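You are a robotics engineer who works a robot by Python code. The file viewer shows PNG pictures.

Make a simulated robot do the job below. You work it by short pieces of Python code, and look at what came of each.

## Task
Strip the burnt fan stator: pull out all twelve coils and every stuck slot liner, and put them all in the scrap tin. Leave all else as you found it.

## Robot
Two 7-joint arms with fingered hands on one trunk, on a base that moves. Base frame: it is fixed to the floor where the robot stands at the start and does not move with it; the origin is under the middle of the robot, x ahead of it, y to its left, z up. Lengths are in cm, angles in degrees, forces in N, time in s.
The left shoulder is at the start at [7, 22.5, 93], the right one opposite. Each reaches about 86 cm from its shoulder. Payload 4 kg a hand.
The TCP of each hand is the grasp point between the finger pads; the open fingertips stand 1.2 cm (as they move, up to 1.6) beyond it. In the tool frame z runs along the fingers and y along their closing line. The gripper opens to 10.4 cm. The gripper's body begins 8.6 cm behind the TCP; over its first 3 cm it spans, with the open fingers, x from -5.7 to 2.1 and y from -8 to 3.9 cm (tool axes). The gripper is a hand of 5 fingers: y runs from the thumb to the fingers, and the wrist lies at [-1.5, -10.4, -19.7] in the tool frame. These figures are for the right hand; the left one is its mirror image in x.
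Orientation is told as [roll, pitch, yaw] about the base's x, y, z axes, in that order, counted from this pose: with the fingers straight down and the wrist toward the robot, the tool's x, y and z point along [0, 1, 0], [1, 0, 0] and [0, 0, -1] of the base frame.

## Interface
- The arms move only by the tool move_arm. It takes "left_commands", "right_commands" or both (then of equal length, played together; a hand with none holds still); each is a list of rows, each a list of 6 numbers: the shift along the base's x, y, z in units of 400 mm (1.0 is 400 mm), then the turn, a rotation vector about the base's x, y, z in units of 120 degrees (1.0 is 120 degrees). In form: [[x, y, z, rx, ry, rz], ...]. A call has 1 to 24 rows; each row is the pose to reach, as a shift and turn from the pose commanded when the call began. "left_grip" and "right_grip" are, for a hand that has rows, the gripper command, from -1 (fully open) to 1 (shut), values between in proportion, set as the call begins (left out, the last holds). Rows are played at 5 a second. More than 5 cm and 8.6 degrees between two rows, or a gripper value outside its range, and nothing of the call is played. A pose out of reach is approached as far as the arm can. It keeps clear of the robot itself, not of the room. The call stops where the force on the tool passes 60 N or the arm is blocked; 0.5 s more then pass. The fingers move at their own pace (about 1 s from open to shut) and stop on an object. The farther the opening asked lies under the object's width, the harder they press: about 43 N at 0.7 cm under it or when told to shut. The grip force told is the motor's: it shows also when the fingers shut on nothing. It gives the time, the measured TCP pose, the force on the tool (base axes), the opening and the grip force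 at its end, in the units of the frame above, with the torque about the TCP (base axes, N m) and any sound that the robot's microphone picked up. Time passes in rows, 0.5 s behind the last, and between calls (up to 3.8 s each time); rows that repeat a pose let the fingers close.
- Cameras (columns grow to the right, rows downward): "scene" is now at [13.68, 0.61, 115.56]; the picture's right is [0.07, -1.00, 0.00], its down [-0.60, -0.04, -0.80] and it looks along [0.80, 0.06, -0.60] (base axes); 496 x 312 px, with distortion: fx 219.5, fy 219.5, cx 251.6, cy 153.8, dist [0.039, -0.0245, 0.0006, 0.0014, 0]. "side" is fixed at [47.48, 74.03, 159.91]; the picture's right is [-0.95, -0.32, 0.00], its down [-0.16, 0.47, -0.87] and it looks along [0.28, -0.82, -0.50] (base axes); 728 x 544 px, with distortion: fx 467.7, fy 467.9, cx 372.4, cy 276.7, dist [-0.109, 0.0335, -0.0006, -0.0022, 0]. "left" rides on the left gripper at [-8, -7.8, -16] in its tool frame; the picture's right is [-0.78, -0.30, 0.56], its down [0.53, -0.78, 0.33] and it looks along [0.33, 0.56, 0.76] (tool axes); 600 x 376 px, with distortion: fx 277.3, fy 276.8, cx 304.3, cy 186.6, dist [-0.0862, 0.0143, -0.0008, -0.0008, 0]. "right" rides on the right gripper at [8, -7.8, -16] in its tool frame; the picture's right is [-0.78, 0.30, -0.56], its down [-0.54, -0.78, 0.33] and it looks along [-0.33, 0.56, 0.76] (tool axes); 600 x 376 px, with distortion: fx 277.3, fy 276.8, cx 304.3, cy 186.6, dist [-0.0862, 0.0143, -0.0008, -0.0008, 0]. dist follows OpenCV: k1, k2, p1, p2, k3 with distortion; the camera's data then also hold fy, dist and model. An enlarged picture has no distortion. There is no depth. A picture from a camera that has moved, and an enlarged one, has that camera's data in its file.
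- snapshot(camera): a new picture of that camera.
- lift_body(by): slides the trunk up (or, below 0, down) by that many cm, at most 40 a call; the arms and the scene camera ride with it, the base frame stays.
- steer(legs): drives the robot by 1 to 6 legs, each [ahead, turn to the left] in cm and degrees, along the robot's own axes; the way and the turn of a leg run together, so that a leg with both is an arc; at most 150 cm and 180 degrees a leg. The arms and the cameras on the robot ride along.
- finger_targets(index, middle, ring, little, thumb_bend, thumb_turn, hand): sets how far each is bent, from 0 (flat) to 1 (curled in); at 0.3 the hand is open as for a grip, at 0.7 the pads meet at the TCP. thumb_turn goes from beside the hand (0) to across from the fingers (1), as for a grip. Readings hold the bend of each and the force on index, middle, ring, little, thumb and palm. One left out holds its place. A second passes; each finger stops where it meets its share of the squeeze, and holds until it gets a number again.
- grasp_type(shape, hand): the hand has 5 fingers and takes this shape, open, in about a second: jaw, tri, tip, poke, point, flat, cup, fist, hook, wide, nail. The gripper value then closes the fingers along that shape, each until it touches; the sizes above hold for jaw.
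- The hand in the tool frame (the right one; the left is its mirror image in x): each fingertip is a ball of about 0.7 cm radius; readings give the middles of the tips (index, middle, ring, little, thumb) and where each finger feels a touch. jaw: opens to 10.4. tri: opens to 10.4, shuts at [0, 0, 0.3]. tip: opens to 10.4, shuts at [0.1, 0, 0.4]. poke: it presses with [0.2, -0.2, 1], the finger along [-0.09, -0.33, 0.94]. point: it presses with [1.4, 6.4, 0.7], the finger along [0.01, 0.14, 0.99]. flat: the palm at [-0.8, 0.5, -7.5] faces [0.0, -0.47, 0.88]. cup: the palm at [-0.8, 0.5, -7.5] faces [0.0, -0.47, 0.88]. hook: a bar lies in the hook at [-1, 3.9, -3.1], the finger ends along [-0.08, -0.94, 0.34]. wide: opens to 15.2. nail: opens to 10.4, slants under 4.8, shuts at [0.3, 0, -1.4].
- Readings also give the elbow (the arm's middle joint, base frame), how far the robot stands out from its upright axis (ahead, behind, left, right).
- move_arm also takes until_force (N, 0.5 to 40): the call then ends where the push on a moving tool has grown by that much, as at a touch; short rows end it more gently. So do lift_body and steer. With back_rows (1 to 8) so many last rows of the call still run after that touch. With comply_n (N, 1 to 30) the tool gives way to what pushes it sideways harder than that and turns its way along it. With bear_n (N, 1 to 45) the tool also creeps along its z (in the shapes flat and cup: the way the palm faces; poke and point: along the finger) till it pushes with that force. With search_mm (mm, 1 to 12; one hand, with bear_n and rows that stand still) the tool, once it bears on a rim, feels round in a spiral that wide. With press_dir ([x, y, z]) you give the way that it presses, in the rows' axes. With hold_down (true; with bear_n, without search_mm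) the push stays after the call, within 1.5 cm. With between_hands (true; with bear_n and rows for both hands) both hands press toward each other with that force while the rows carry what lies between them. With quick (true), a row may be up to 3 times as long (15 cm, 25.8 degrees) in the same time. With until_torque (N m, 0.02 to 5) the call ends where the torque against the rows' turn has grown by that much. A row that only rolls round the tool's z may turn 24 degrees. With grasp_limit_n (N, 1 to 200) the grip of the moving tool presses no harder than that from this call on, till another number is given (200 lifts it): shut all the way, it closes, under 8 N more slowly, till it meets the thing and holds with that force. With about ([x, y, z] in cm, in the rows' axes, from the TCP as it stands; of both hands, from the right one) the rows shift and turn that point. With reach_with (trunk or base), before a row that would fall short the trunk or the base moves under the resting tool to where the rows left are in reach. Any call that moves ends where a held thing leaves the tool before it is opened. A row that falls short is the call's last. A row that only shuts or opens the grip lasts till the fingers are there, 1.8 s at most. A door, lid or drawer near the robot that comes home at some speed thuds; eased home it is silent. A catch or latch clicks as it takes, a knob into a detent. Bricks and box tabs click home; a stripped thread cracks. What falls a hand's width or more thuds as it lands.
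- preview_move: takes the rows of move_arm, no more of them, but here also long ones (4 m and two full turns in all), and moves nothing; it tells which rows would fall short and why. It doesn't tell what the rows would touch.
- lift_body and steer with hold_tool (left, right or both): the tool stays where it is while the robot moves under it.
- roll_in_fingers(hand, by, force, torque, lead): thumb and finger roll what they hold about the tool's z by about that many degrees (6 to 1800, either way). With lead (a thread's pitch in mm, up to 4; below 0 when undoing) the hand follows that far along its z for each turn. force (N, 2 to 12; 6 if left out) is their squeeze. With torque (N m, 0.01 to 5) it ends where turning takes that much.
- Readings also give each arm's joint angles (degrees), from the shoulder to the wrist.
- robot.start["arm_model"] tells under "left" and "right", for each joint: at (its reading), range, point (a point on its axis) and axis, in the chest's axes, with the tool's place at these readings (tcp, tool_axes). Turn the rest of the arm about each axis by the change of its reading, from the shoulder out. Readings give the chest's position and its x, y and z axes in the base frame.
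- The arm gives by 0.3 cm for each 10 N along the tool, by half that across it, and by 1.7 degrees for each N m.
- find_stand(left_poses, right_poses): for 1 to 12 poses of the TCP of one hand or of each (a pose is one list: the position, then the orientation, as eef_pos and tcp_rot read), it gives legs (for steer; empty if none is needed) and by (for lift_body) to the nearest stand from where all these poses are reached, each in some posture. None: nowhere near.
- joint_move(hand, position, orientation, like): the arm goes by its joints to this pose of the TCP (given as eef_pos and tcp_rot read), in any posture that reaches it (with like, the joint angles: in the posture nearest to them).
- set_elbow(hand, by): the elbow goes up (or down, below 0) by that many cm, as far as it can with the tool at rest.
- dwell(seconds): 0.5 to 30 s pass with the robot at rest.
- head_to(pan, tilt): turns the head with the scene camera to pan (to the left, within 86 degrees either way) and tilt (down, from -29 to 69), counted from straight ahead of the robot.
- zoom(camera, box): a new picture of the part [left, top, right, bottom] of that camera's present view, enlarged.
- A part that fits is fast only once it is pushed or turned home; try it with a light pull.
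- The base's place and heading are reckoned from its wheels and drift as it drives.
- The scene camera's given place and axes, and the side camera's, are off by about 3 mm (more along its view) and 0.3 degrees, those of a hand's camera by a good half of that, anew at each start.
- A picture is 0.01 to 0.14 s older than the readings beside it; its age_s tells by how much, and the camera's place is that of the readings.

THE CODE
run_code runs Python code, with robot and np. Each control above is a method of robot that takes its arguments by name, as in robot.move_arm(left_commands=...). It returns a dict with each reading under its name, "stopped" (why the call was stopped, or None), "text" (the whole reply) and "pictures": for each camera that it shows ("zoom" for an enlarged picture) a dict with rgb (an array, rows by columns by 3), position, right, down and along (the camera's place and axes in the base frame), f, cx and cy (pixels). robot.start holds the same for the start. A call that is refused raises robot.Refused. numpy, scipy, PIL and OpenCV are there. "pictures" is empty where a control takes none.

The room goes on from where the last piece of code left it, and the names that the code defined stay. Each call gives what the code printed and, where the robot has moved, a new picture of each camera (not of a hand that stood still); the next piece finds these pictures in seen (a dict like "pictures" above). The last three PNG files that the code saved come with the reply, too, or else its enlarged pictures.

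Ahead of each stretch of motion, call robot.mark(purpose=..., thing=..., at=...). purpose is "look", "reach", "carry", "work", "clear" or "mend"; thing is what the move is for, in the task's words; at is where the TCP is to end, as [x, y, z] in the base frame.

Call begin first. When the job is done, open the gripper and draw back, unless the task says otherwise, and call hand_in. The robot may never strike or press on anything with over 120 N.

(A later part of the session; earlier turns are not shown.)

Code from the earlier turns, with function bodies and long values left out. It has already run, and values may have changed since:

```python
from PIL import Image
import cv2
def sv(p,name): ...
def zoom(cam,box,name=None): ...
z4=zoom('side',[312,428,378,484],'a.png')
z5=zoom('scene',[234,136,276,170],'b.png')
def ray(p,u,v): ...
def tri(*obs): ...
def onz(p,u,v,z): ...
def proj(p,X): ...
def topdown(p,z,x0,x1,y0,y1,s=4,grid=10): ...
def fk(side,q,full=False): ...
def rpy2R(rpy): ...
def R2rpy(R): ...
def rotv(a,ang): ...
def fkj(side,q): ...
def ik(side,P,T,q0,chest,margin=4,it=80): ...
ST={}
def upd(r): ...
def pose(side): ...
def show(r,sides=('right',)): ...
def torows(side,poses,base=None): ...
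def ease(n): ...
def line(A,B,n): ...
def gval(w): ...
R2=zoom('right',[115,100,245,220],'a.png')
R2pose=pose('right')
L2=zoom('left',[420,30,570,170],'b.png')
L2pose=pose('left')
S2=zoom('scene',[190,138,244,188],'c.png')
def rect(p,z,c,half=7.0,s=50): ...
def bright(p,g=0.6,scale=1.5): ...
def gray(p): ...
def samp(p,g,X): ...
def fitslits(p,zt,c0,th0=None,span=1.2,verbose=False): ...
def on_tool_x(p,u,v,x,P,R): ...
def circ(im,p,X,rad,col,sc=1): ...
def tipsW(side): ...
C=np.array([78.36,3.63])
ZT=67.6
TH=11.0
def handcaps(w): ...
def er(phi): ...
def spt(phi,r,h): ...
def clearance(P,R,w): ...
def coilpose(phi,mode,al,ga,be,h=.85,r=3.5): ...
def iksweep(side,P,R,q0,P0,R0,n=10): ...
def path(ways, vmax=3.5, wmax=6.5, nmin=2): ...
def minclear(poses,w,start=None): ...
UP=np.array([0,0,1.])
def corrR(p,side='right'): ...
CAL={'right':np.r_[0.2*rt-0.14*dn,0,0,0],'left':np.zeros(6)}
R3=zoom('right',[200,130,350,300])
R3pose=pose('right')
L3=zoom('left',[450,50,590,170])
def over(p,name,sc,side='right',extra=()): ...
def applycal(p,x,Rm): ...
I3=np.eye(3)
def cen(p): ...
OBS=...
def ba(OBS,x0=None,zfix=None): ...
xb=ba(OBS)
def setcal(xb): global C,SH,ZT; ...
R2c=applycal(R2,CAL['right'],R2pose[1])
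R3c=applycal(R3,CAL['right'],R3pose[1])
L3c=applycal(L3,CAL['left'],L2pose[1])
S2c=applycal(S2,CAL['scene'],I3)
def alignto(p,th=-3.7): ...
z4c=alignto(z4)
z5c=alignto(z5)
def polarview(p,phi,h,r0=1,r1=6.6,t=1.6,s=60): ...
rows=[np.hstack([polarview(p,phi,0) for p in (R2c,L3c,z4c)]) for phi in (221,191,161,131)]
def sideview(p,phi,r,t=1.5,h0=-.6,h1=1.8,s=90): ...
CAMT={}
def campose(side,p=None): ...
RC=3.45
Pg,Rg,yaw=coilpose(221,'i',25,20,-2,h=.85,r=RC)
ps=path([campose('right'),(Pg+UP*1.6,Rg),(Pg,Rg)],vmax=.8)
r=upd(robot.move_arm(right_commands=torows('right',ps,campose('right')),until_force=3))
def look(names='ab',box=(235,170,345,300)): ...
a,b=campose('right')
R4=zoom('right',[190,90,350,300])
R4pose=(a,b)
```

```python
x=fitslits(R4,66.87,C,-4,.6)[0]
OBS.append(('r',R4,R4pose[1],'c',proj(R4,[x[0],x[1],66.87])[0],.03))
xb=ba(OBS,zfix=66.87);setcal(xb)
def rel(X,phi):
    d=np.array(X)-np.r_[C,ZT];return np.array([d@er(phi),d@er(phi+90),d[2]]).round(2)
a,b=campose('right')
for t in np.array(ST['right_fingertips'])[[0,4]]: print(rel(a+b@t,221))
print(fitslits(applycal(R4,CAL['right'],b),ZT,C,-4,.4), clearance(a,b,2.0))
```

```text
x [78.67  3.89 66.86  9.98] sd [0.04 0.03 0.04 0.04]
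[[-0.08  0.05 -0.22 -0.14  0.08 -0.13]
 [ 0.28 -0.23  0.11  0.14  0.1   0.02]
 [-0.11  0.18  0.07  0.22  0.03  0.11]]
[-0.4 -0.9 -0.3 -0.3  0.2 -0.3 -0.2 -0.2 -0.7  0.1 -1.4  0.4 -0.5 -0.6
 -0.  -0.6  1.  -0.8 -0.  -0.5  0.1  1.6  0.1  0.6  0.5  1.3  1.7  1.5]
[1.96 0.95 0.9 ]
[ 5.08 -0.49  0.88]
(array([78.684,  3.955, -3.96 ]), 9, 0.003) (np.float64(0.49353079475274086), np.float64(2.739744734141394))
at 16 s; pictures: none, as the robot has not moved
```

```python
C=np.array([78.68,3.93]);ZT=66.87
CMD={'right':campose('right'),'left':campose('left')}
def go(side,poses,**kw):
    base=CMD[side]
    args={side+'_commands':torows(side,poses,base)}
    if 'grip' in kw: args[side+'_grip']=kw.pop('grip')
    r=upd(robot.move_arm(**args,**kw))
    CMD[side]=poses[-1] if (r['stopped'] is None and 'bear_n' not in kw) else campose(side)
    return r
def touch(r,side='right'):
    return [l for l in r['text'].split('\n') if l.startswith(side+'_touch') or 'sound' in l or 'heard' in l or 'mean' in l]
Pg,Rg,yaw=coilpose(221,'i',20,24,-1,h=.95,r=RC)
print(clearance(Pg,Rg,2.0),clearance(Pg,Rg,1.2))
robot.mark(purpose='reach',thing='coil',at=list(Pg))
r=go('right',line(CMD['right'],(Pg,Rg),2));show(r)
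r=go('right',[(Pg,Rg)],grip=1,grasp_limit_n=20);show(r);print(touch(r),r['right_fingertips'])
look()
```

```text
(np.float64(0.15490452960038603), np.float64(2.495680334365031)) (np.float64(0.30481901091044217), np.float64(2.495680334365031))
t 16.3 stopped None
  right [76.23, 1.57, 68.2] [24.1, -0.8, 20.9] F [-0.7, 0.6, -0.3] w 1.69 gf 0.1 ff [0.1, 0.1, 0.0, 0.1, 0.4, 0.0]
t 17.6 stopped None
  right [76.21, 1.57, 68.15] [24.1, -0.8, 20.9] F [-0.8, 0.2, 0.2] w 0.6 gf 8.9 ff [8.3, 0.1, 0.0, 0.0, 8.8, 0.0]
['left_mean force: [0.23, -0.02, -0.18]', 'right_mean force: [0.0, 0.3, 0.11]', 'right_touch: [[-0.05, 0.4, 0.36], -, -, -, [0.05, -0.67, 0.4]]'] [[0.05, 0.76, 0.39], [-1.0, -0.34, -5.2], [-2.55, -0.66, -6.06], [-3.53, -0.72, -6.62], [-0.09, -1.15, 0.32]]
at 18 s; pictures: scene, right, side, a.png, b.png
```

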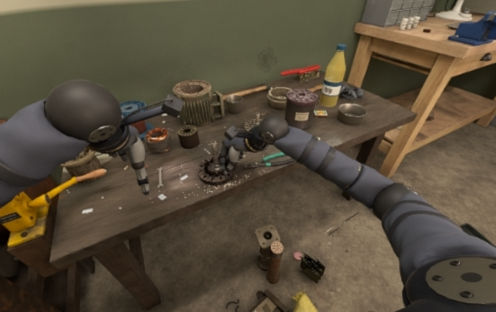

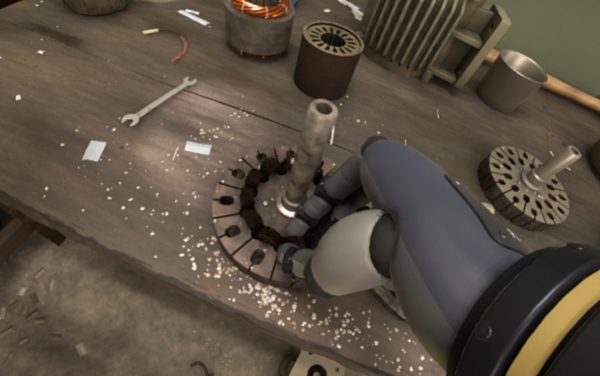

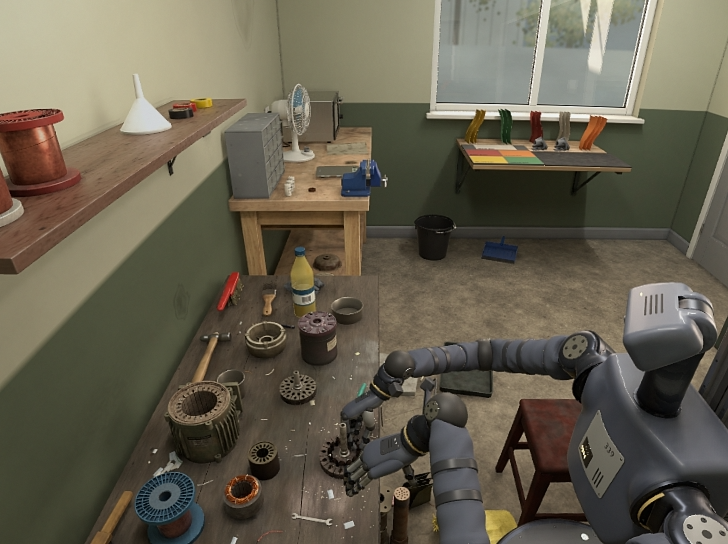

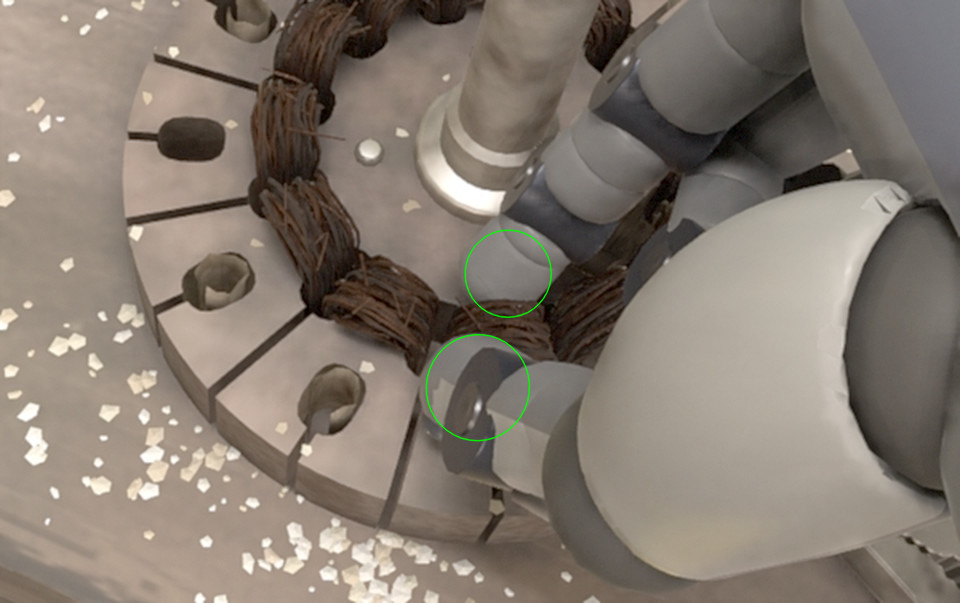

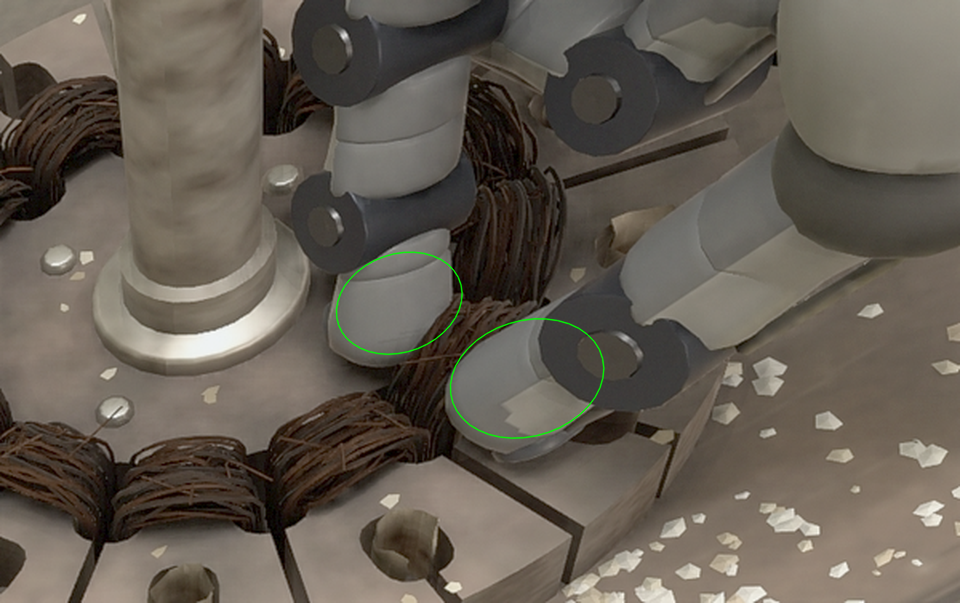

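```python
robot.mark(purpose='work',thing='coil',at=list(Pg+UP*3))
r=go('right',[(Pg+UP*h,Rg) for h in (.2,.4,.6)]);show(r);print(touch(r),r['right_fingertips'])
look()
```

```text
t 18.7 stopped None
  right [76.12, 1.46, 68.48] [23.8, -0.7, 20.9] F [-2.2, 0.7, -9.5] w 0.46 gf 20.5 ff [13.9, 0.0, 0.1, 0.0, 14.9, 0.0]
['right_touch: [[0.04, 0.46, 0.31], -, -, -, [-0.06, -0.59, 0.26]]'] [[0.07, 0.63, 0.37], [-0.88, -0.19, -5.84], [-2.43, -0.44, -6.51], [-3.64, -0.7, -6.99], [-0.11, -1.12, 0.4]]
at 19 s; pictures: scene, side, a.png, b.png
```

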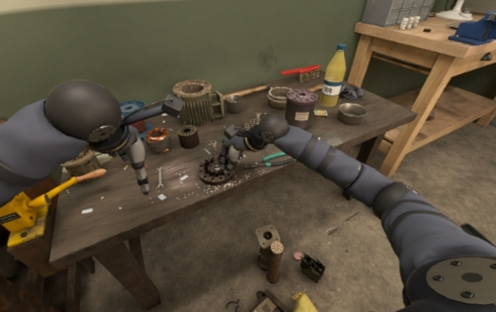

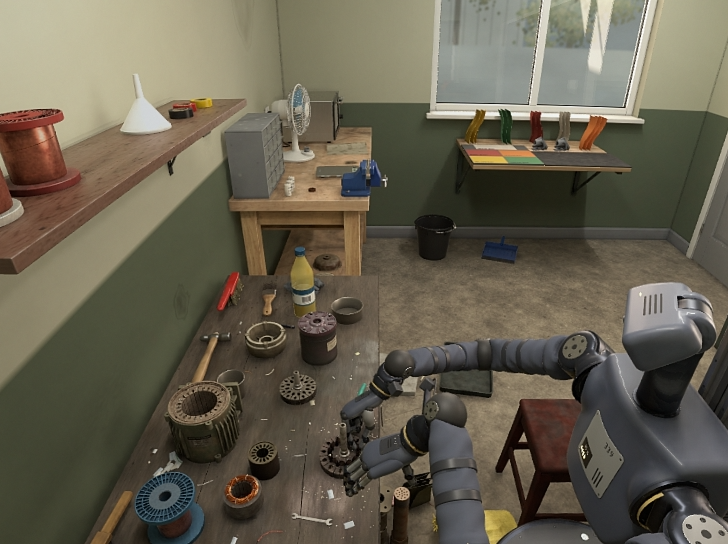

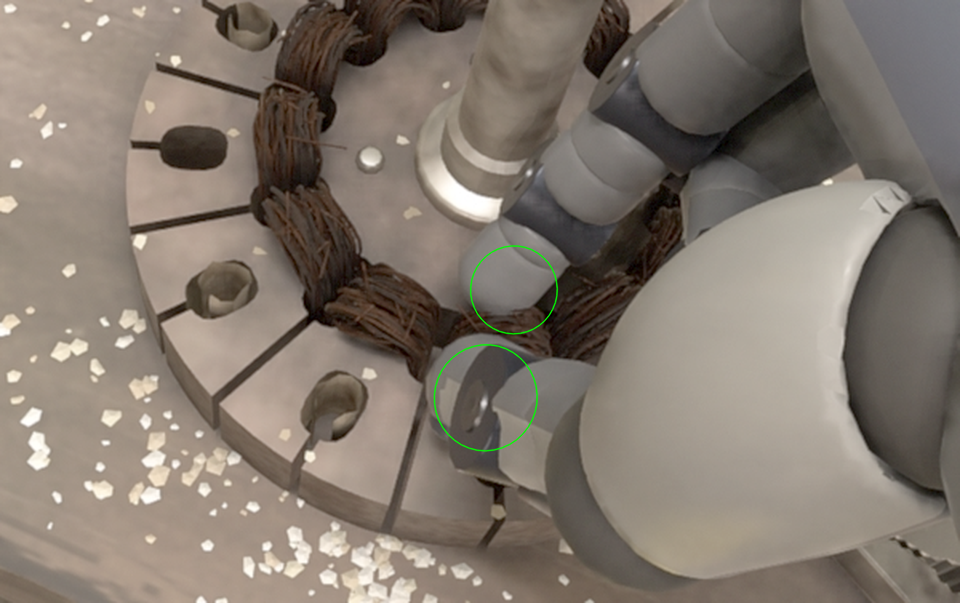

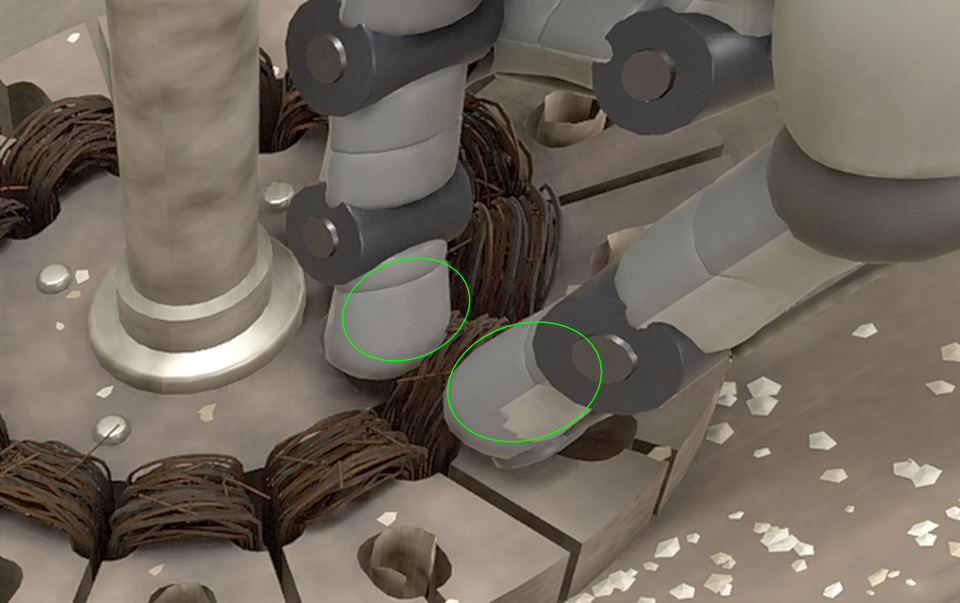

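```python
def cmpview(cam,box,ref,name):
    p=zoom(cam,box);a=np.array(bright(ref,scale=1));b=np.array(bright(p,scale=1))
    m=np.stack([a.mean(2),b.mean(2),b.mean(2)],2).astype(np.uint8)
    Image.fromarray(np.hstack([b,m])).resize((int(a.shape[1]*2*1.3),int(a.shape[0]*1.3))).save(name);return p
p=cmpview('left',[420,30,570,170],L2,'a.png')
p=cmpview('side',[312,428,378,484],z4,'b.png')
```

```text
at 19 s; pictures: a.png, b.png
```

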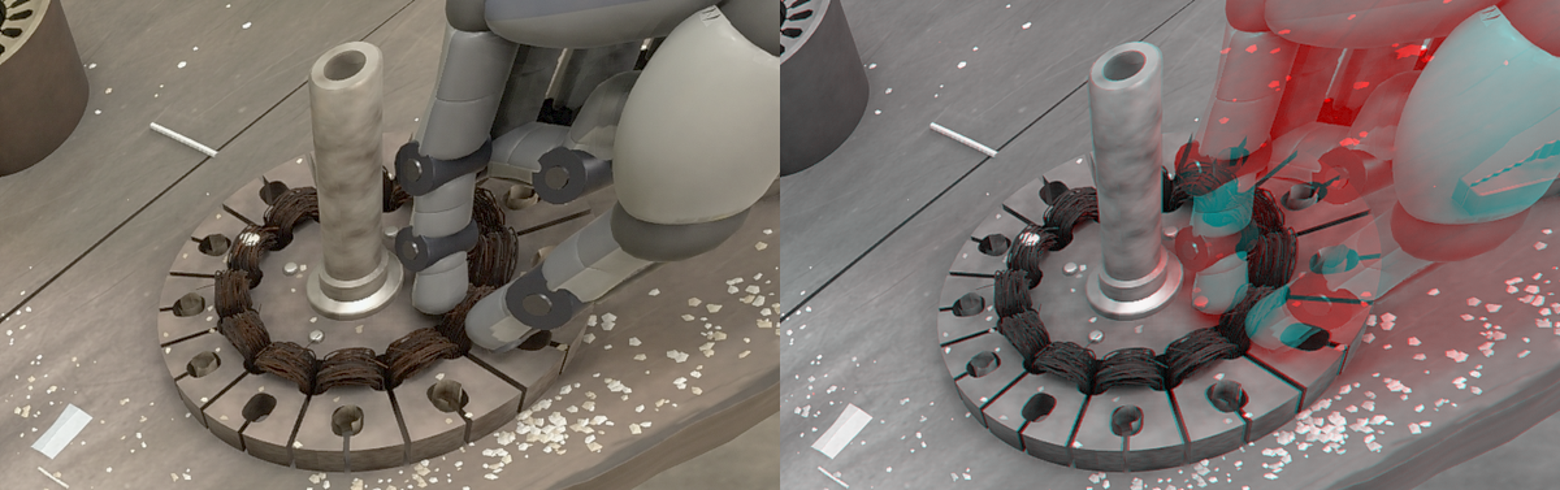

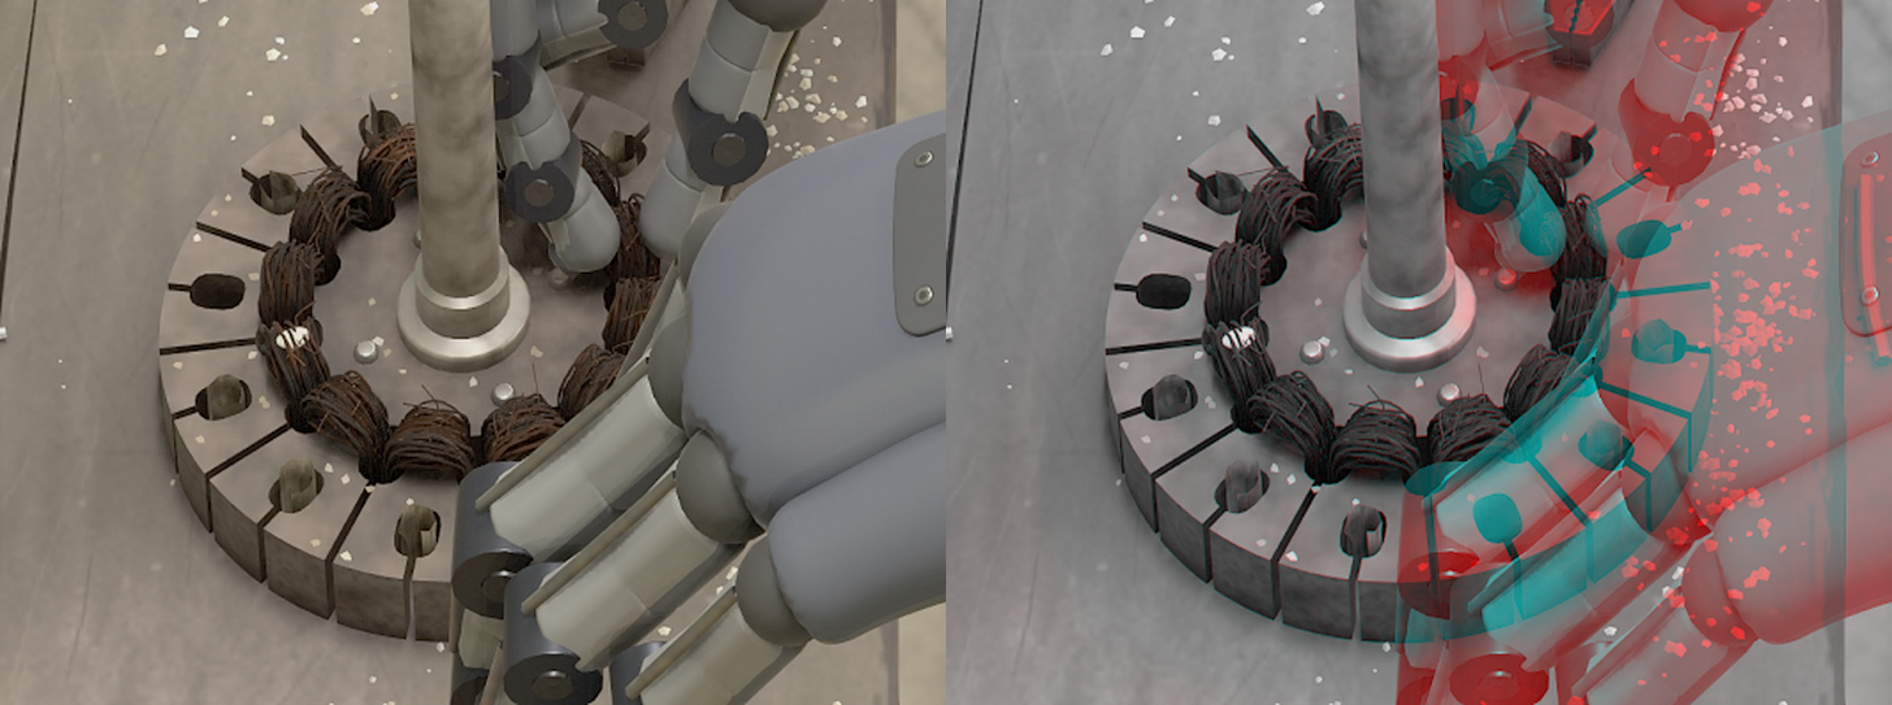

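```python
r=go('right',[(Pg+UP*h,Rg) for h in (.75,.9,1.05)],grasp_limit_n=30);show(r);print(touch(r),r['right_fingertips'])
look('a')
p=cmpview('side',[312,428,378,484],z4,'b.png')
p=cmpview('left',[420,30,570,170],L2,'c.png')
```

```text
t 19.7 stopped None
  right [76.21, 1.51, 68.74] [24.0, -0.7, 21.0] F [0.2, 0.1, -9.9] w 0.26 gf 30.5 ff [24.5, 0.0, 0.1, 0.1, 23.5, 0.0]
['right_touch: [[0.01, 0.58, 0.35], -, -, -, [-0.1, -0.34, 0.27]]'] [[0.07, 0.8, 0.46], [-0.88, -0.19, -5.84], [-2.43, -0.44, -6.51], [-3.64, -0.7, -6.99], [-0.2, -0.93, 0.2]]
at 20 s; pictures: scene, right, side, a.png, b.png, c.png
```

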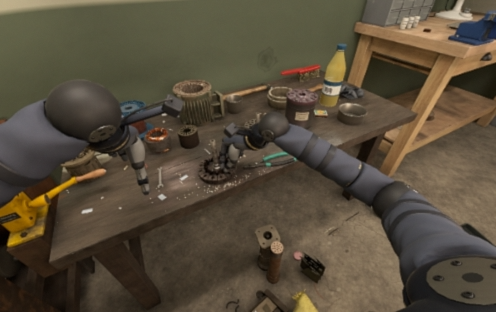

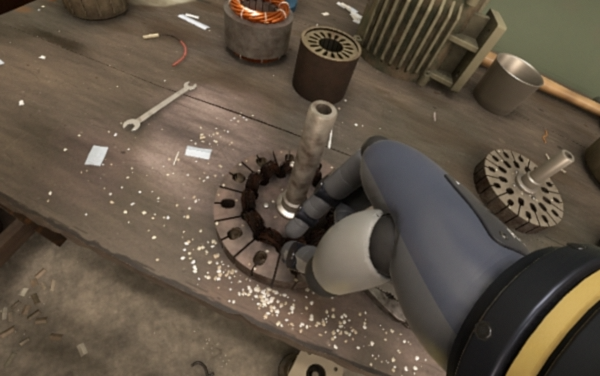

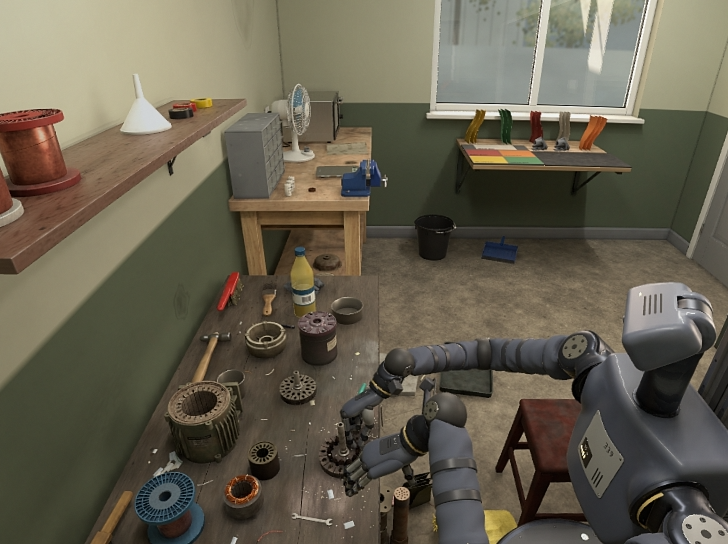

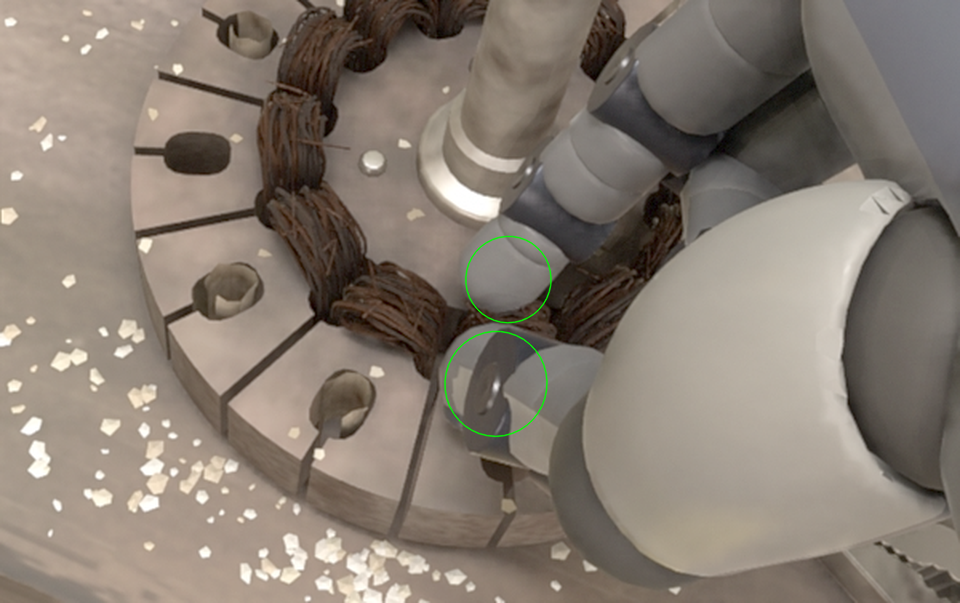

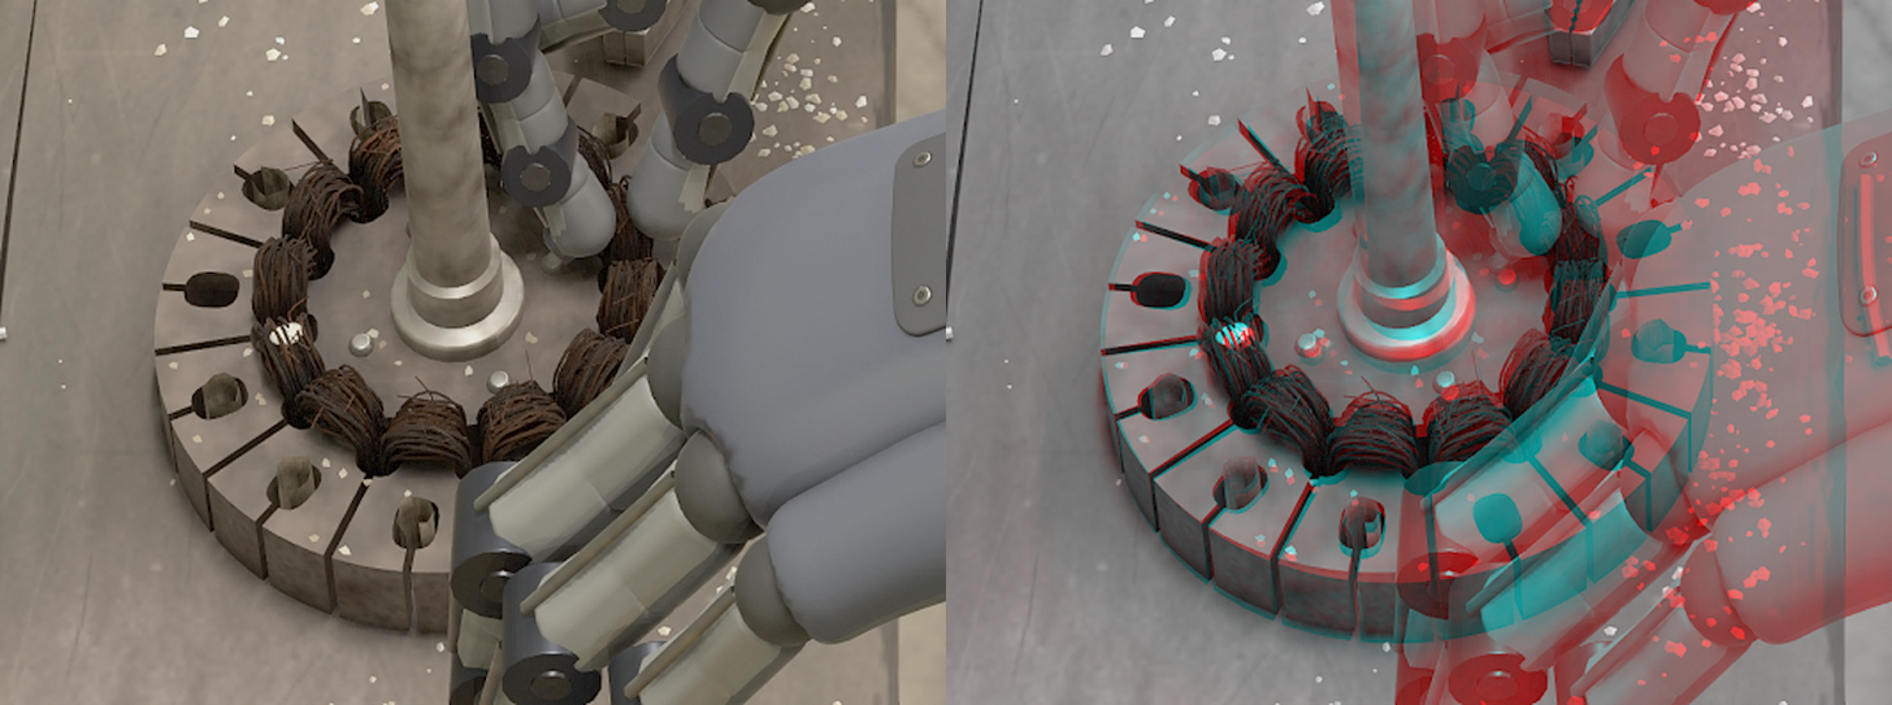

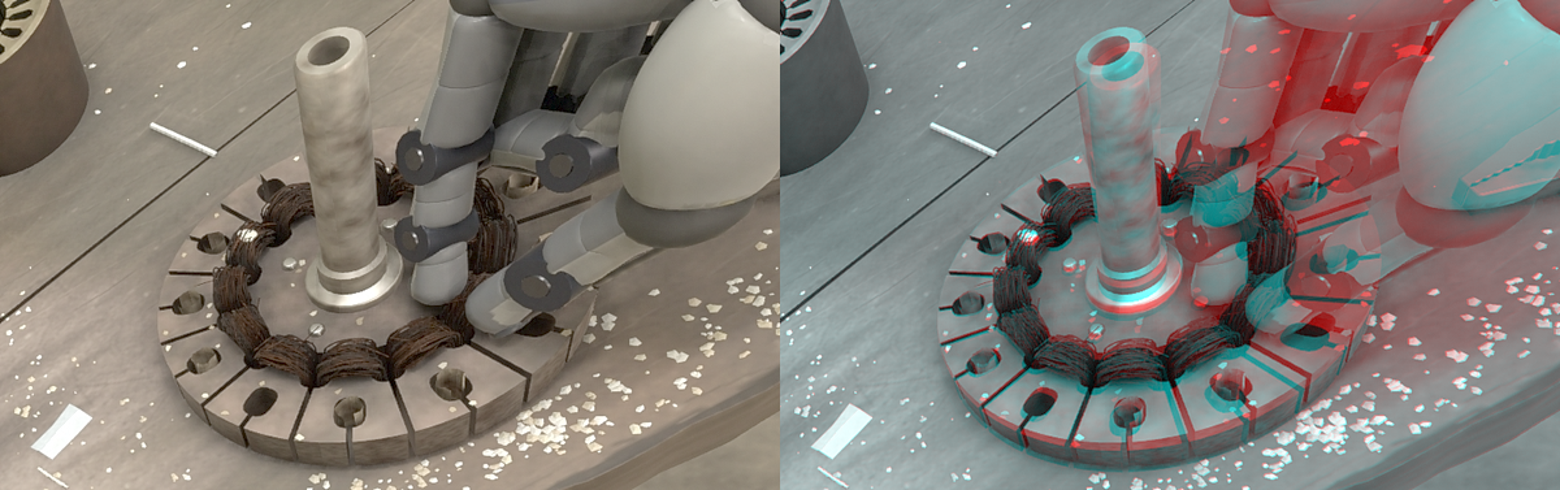

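```python
robot.mark(purpose='work',thing='coil',at=list(Pg+UP*.15))
r=go('right',[(Pg+UP*h,Rg) for h in (.75,.45,.15)]);show(r)
ch=(np.array(ST['chest position']),17.3)
HL=8.3
def leftpose(roll,yaw,pitch=0,back=0,h=None):
    R=rpy2R([roll,pitch,yaw]);return spt(0,0,HL if h is None else h)-R@np.array([0,0,.25+back]),R
for roll in (-90,-75,-60,-45):
    P,R=leftpose(roll,10);q0,e,pts=iksweep('left',P,R,ST['left_joint angles'],*pose('left'))
    print('roll',roll,'e',round(e,1),q0.round(0),'elbow',pts[3].round(0),'wrist',pts[5].round(0))
    for sgn in (1,-1):
        q=q0;last=None
        for yaw in range(10,10+sgn*150,sgn*5):
            q,e,pts=ik('left',*leftpose(roll,yaw),q,ch,margin=2)
            if e>.1:break
            last=(yaw,q.round(0),pts[3].round(0),pts[5].round(0))
        print('   ',last)
```

```text
t 20.7 stopped None
  right [76.2, 1.5, 68.25] [24.1, -1.0, 20.9] F [-1.5, 0.0, -3.0] w 0.24 gf 30.5 ff [26.4, 0.0, 0.1, 0.0, 27.9, 0.0]
roll -90 e 0.0 [ 45.   5. -49.  70.  99. -19.  28.] elbow [37. 34. 71.] wrist [65. 22. 74.]
    (80, array([ 34., -21., -57.,  68., -67., -72., 166.]), array([35., 18., 69.]), array([57., -3., 74.]))
    (-15, array([ 60.,  -8., -36.,  29., 120., -61.,  -5.]), array([43., 29., 78.]), array([74., 26., 74.]))
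roll -75 e 0.0 [ 52.   8. -54.  75.  68. -26.  58.] elbow [38. 36. 74.] wrist [65. 22. 79.]
    (85, array([ 47., -21., -66.,  67., -42., -91., 157.]), array([40., 19., 73.]), array([58., -5., 79.]))
    (-20, array([ 67.,  -8., -43.,  25., 114., -65.,  -6.]), array([45., 29., 82.]), array([76., 26., 79.]))
roll -60 e 0.0 [ 58.   7. -56.  77.  54. -40.  67.] elbow [40. 37. 76.] wrist [65. 20. 84.]
    (85, array([  59.,  -21.,  -69.,   66.,  -19., -100.,  150.]), array([43., 20., 78.]), array([60., -5., 84.]))
    (-25, array([ 74., -11., -46.,  21., 106., -68.,  -9.]), array([46., 28., 85.]), array([77., 25., 84.]))
roll -45 e 0.0 [ 65.   5. -60.  76.  49. -53.  70.] elbow [42. 36. 80.] wrist [66. 17. 88.]
    (85, array([  83.,  -21.,  -90.,   58.,   28., -101.,  158.]), array([46., 21., 89.]), array([63., -5., 88.]))
    (-30, array([ 78., -13., -49.,  21.,  97., -70., -12.]), array([46., 27., 88.]), array([77., 22., 88.]))
at 21 s; pictures: scene, right, side
```

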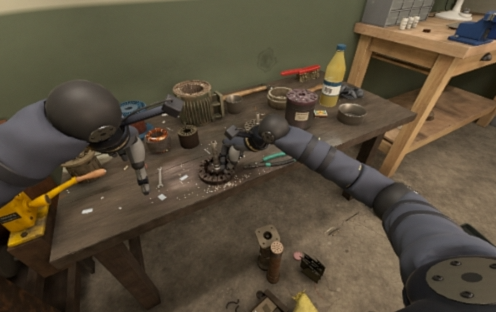

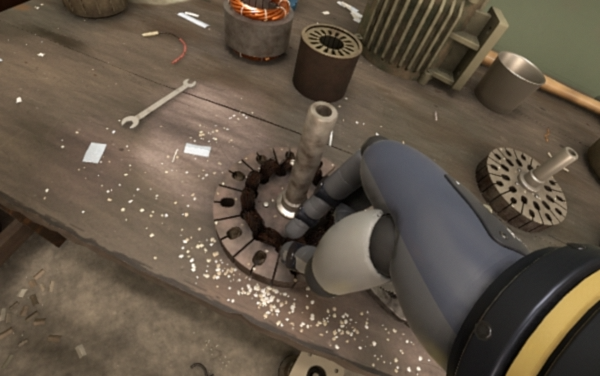

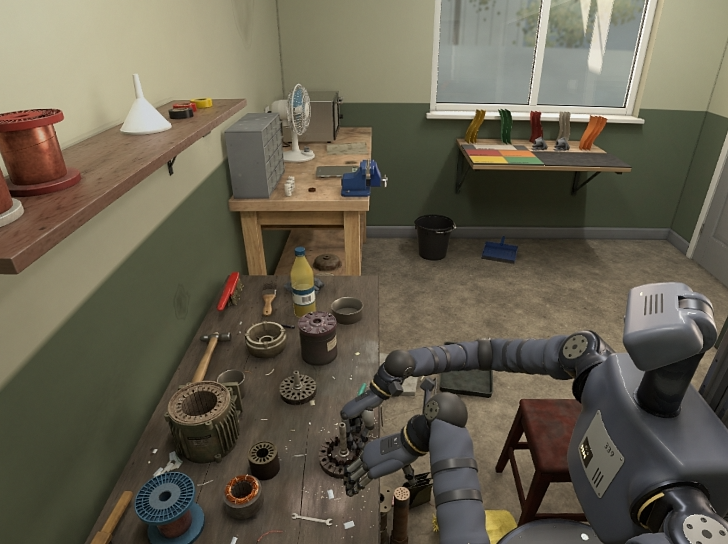

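```python
def leftcaps(w):
    S,r,t=handcaps(w);S=S.copy()
    idx=t<=2;mid=S[idx].copy();S[idx,0]+=np.where(S[idx,2]>-3.8,.7,.3);mid[:,0]=-1.0
    keep=~((t>=7)&(t<=9))
    S=np.vstack([S[keep],mid]);r=np.r_[r[keep],r[idx]];S[:,0]*=-1
    return S,r
def handgap(Pr,Rr,wr,Pl,Rl,wl):
    S,r,_=handcaps(wr);A=Pr+S@Rr.T;S2_,r2=leftcaps(wl);B=Pl+S2_@Rl.T
    D=np.linalg.norm(A[:,None]-B[None],axis=2)-r[:,None]-r2[None]
    return round(float(D.min()),2)
for roll,yaw in ((-70,0),(-80,-10),(-70,-15),(-80,0)):
    Pl,Rl=leftpose(roll,yaw)
    print(roll,yaw,[(phi,m,handgap(*coilpose(phi,m,20,24,0,.95,RC)[:2],2,Pl,Rl,1.4)) for phi,m in ((161,'i'),(191,'i'),(221,'i'),(251,'i'),(251,'t'),(281,'t'),(311,'t'),(341,'t'),(11,'t'),(41,'t'))])
LROLL=-75
Pl,Rl=leftpose(LROLL,-5)
print('now',handgap(*CMD['right'],.5,Pl,Rl,3.2))
pre=Pl-Rl[:,2]*3.5
ps=path([CMD['left'],(Pl-Rl[:,2]*9+UP*1.5,rpy2R([-58,0,0])),(pre,Rl)],vmax=3,wmax=7)
print(len(ps),[handgap(*CMD['right'],.5,p,t,3.2) for p,t in ps])
print(robot.preview_move(left_commands=torows('left',ps,CMD['left']))['text'])
```

```text
-70 0 [(161, 'i', 0.88), (191, 'i', 1.6), (221, 'i', 1.26), (251, 'i', 0.65), (251, 't', -0.09), (281, 't', 0.51), (311, 't', 1.17), (341, 't', 1.81), (11, 't', 1.13), (41, 't', 0.65)]
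-80 -10 [(161, 'i', 1.12), (191, 'i', 1.65), (221, 'i', 0.98), (251, 'i', 0.35), (251, 't', 0.17), (281, 't', 0.7), (311, 't', 1.42), (341, 't', 1.7), (11, 't', 1.01), (41, 't', 0.13)]
-70 -15 [(161, 'i', 1.24), (191, 'i', 1.62), (221, 'i', 0.93), (251, 'i', 0.39), (251, 't', 0.28), (281, 't', 0.81), (311, 't', 1.55), (341, 't', 1.46), (11, 't', 0.85), (41, 't', -0.16)]
-80 0 [(161, 'i', 0.88), (191, 'i', 1.6), (221, 'i', 1.21), (251, 'i', 0.54), (251, 't', -0.14), (281, 't', 0.51), (311, 't', 1.17), (341, 't', 1.92), (11, 't', 1.24), (41, 't', 0.59)]
now 1.42
12 [14.41, 15.13, 16.12, 16.44, 15.24, 14.02, 12.79, 11.52, 10.17, 8.27, 6.35, 4.82]
every row is in reach
left fingertips at the last pose, as now bent (base frame): [[84.6, 6.6, 76.8], [84.8, 6.9, 75.1], [84.9, 7.7, 73.6], [84.8, 9.9, 72.6], [73.0, 7.8, 76.3]]
at 21 s; pictures: scene, side
```

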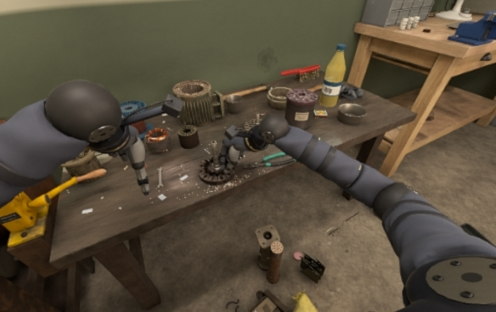

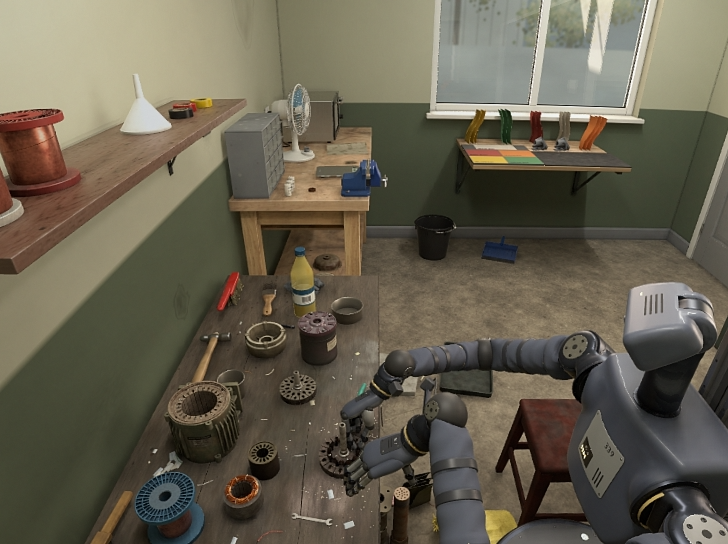

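```python
robot.mark(purpose='reach',thing='burnt fan stator',at=list(pre))
r=upd(robot.grasp_type(shape='tri',hand='left'))
r=go('left',ps,grip=gval(3.4));show(r,('left','right'));print(r['left_fingertips'],r['left_elbow'],r['left_joint angles'])
a,b=campose('left');print(a.round(2),pre.round(2))
L5=zoom('left',[220,110,420,320]);L5c=applycal(L5,CAL['left'],b);over(L5c,'a.png',1.8,'left',extra=[spt(0,0,SH),spt(0,0,0)]+[spt(TH+30*k,5.08,0) for k in range(12)])
print(fitslits(L5c,ZT,C,-4,.4))
bright(zoom('scene',[170,125,250,190]),scale=2).save('b.png')
```

```text
t 24.4 stopped None
  left [79.13, 7.55, 76.26] [-74.8, 0.1, -5.1] F [0.0, 0.3, 0.4] w 3.39 gf 0.0 ff [0.0, 0.0, 0.1, 0.1, 0.1, 0.0]
  right [76.21, 1.4, 68.27] [24.2, -1.1, 21.1] F [-0.3, 1.0, -0.2] w 0.24 gf 30.2 ff [29.8, 0.0, 0.0, 0.1, 29.4, 0.0]
[[-0.84, 2.36, 0.42], [0.91, 2.43, 0.44], [2.44, -0.67, -5.48], [3.54, -0.91, -6.16], [-0.02, -2.52, 0.36]] [40.67, 33.79, 74.72] [54.5, 2.3, -38.1, 57.6, 94.3, -49.9, 19.0]
[79.16  7.65 76.01] [79.    7.54 76.14]
(array([78.808,  4.083, -2.991]), 3, 0.002)
at 24 s; pictures: scene, left, side, a.png, b.png
```

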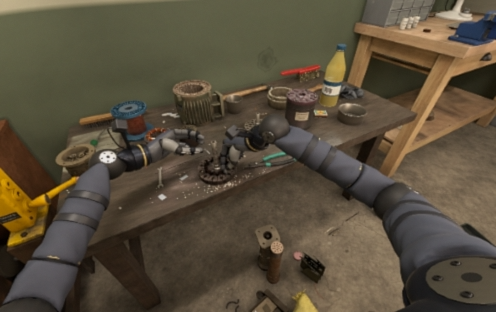

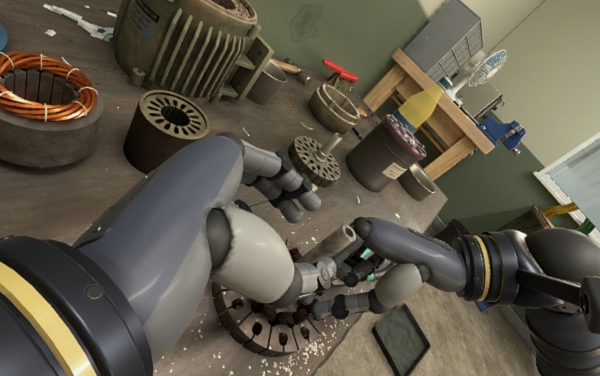

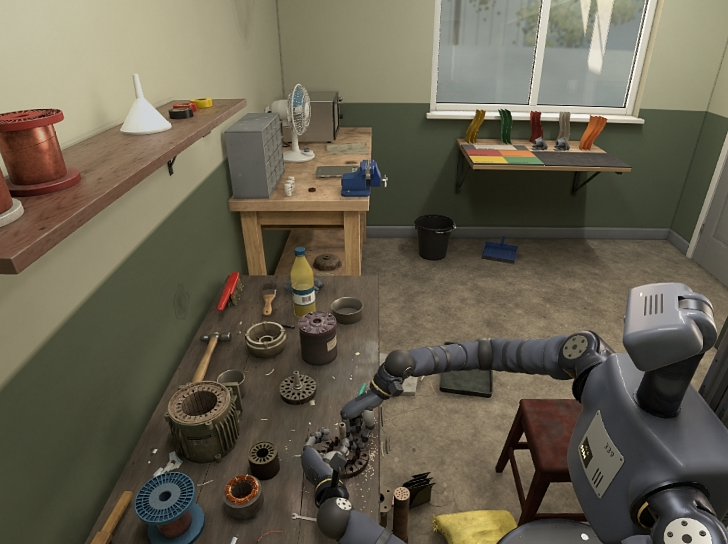

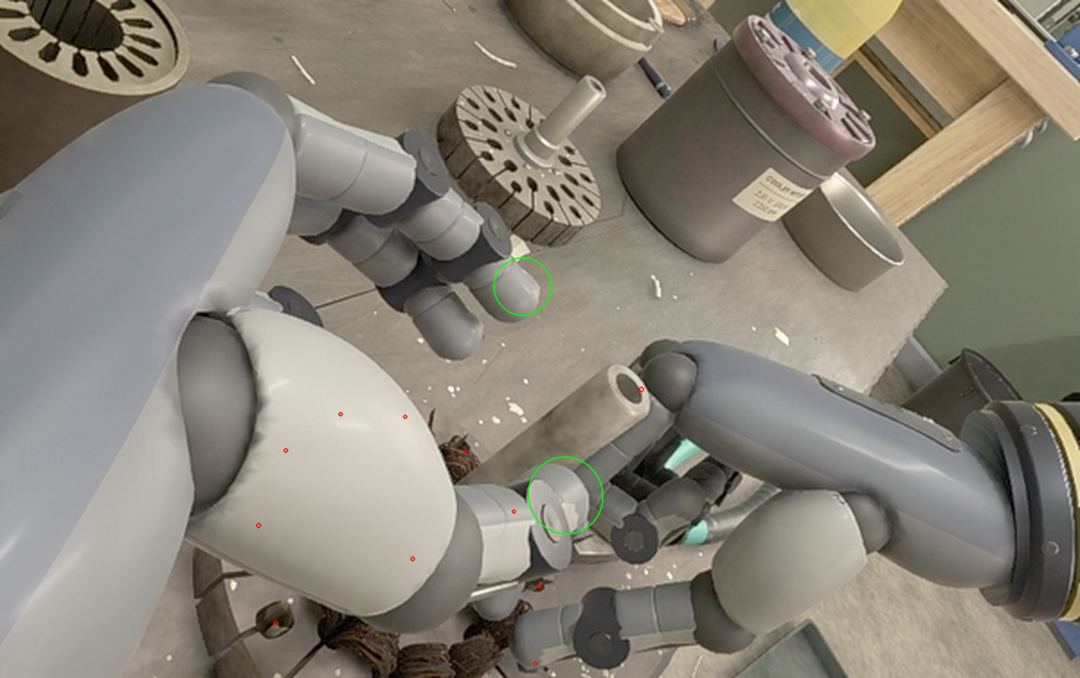

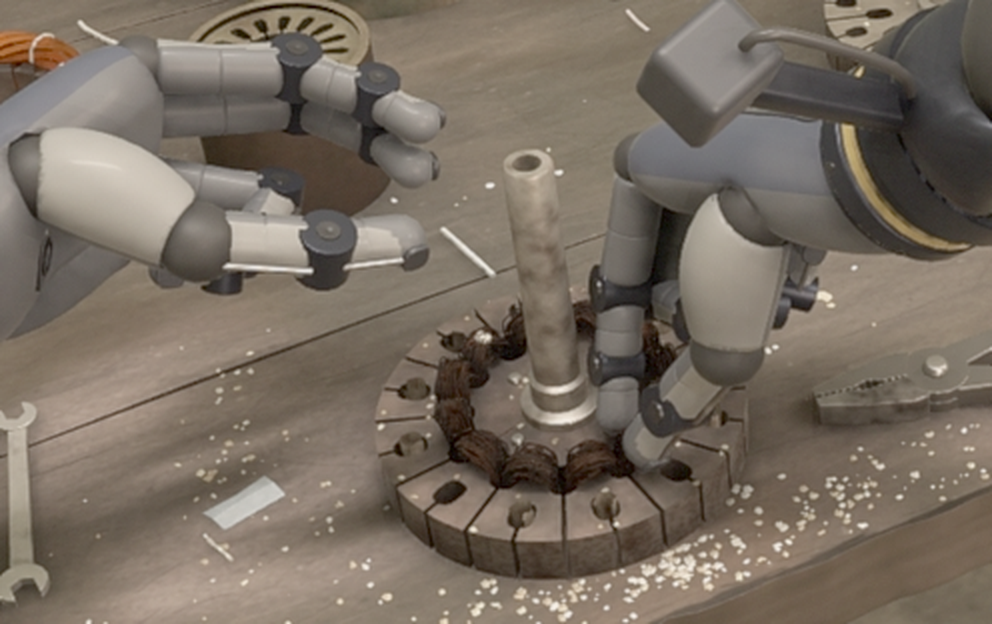

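```python
def stator_fit(span=.5,box=(170,90,350,310)):
    a,b=campose('right');p=applycal(zoom('right',list(box)),CAL['right'],b)
    return fitslits(p,ZT,C,TH-15,span),p
f,_=stator_fit();print(f)
C=f[0][:2].copy()
Pl,Rl=leftpose(LROLL,-5)
robot.mark(purpose='reach',thing='burnt fan stator',at=list(Pl))
r=go('left',line(CMD['left'],(Pl,Rl),3));show(r,('left',))
r=go('left',[(Pl,Rl)],grip=1,grasp_limit_n=200);show(r,('left','right'));print(touch(r,'left'),r['left_fingertips'])
bright(zoom('scene',[180,130,250,190]),scale=2).save('b.png')
bright(zoom('left',[250,150,380,300]),scale=1.5).save('a.png')
```

```text
(array([78.993,  3.869, -2.947]), 7, 0.003)
t 25.4 stopped None
  left [78.93, 4.07, 75.42] [-74.7, 0.1, -5.1] F [0.7, 0.2, 0.2] w 3.39 gf 0.0 ff [0.1, 0.0, 0.1, 0.1, 0.1, 0.0]
t 26.9 stopped None
  left [79.0, 3.96, 75.54] [-75.2, 0.1, -5.3] F [-7.6, -4.5, 1.3] w 1.14 gf 42.6 ff [12.6, 14.2, 0.0, 0.1, 30.4, 0.0]
  right [76.28, 1.51, 68.51] [24.2, -1.3, 21.0] F [8.7, 4.5, 1.2] w 0.31 gf 30.1 ff [0.0, 0.1, 0.0, 0.1, 0.0, 0.0]
['left_mean force: [0.11, 0.16, 0.39]', 'left_touch: [[-0.78, 0.75, 0.33], [0.95, 0.55, 0.44], -, -, [0.03, -0.88, 0.43]]', 'right_mean force: [0.15, 0.32, -0.27]'] [[-0.69, 1.11, 0.28], [1.0, 0.94, 0.29], [2.47, -0.69, -5.72], [3.59, -0.81, -6.41], [0.08, -1.36, 0.27]]
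at 27 s; pictures: scene, left, side, b.png, a.png
```

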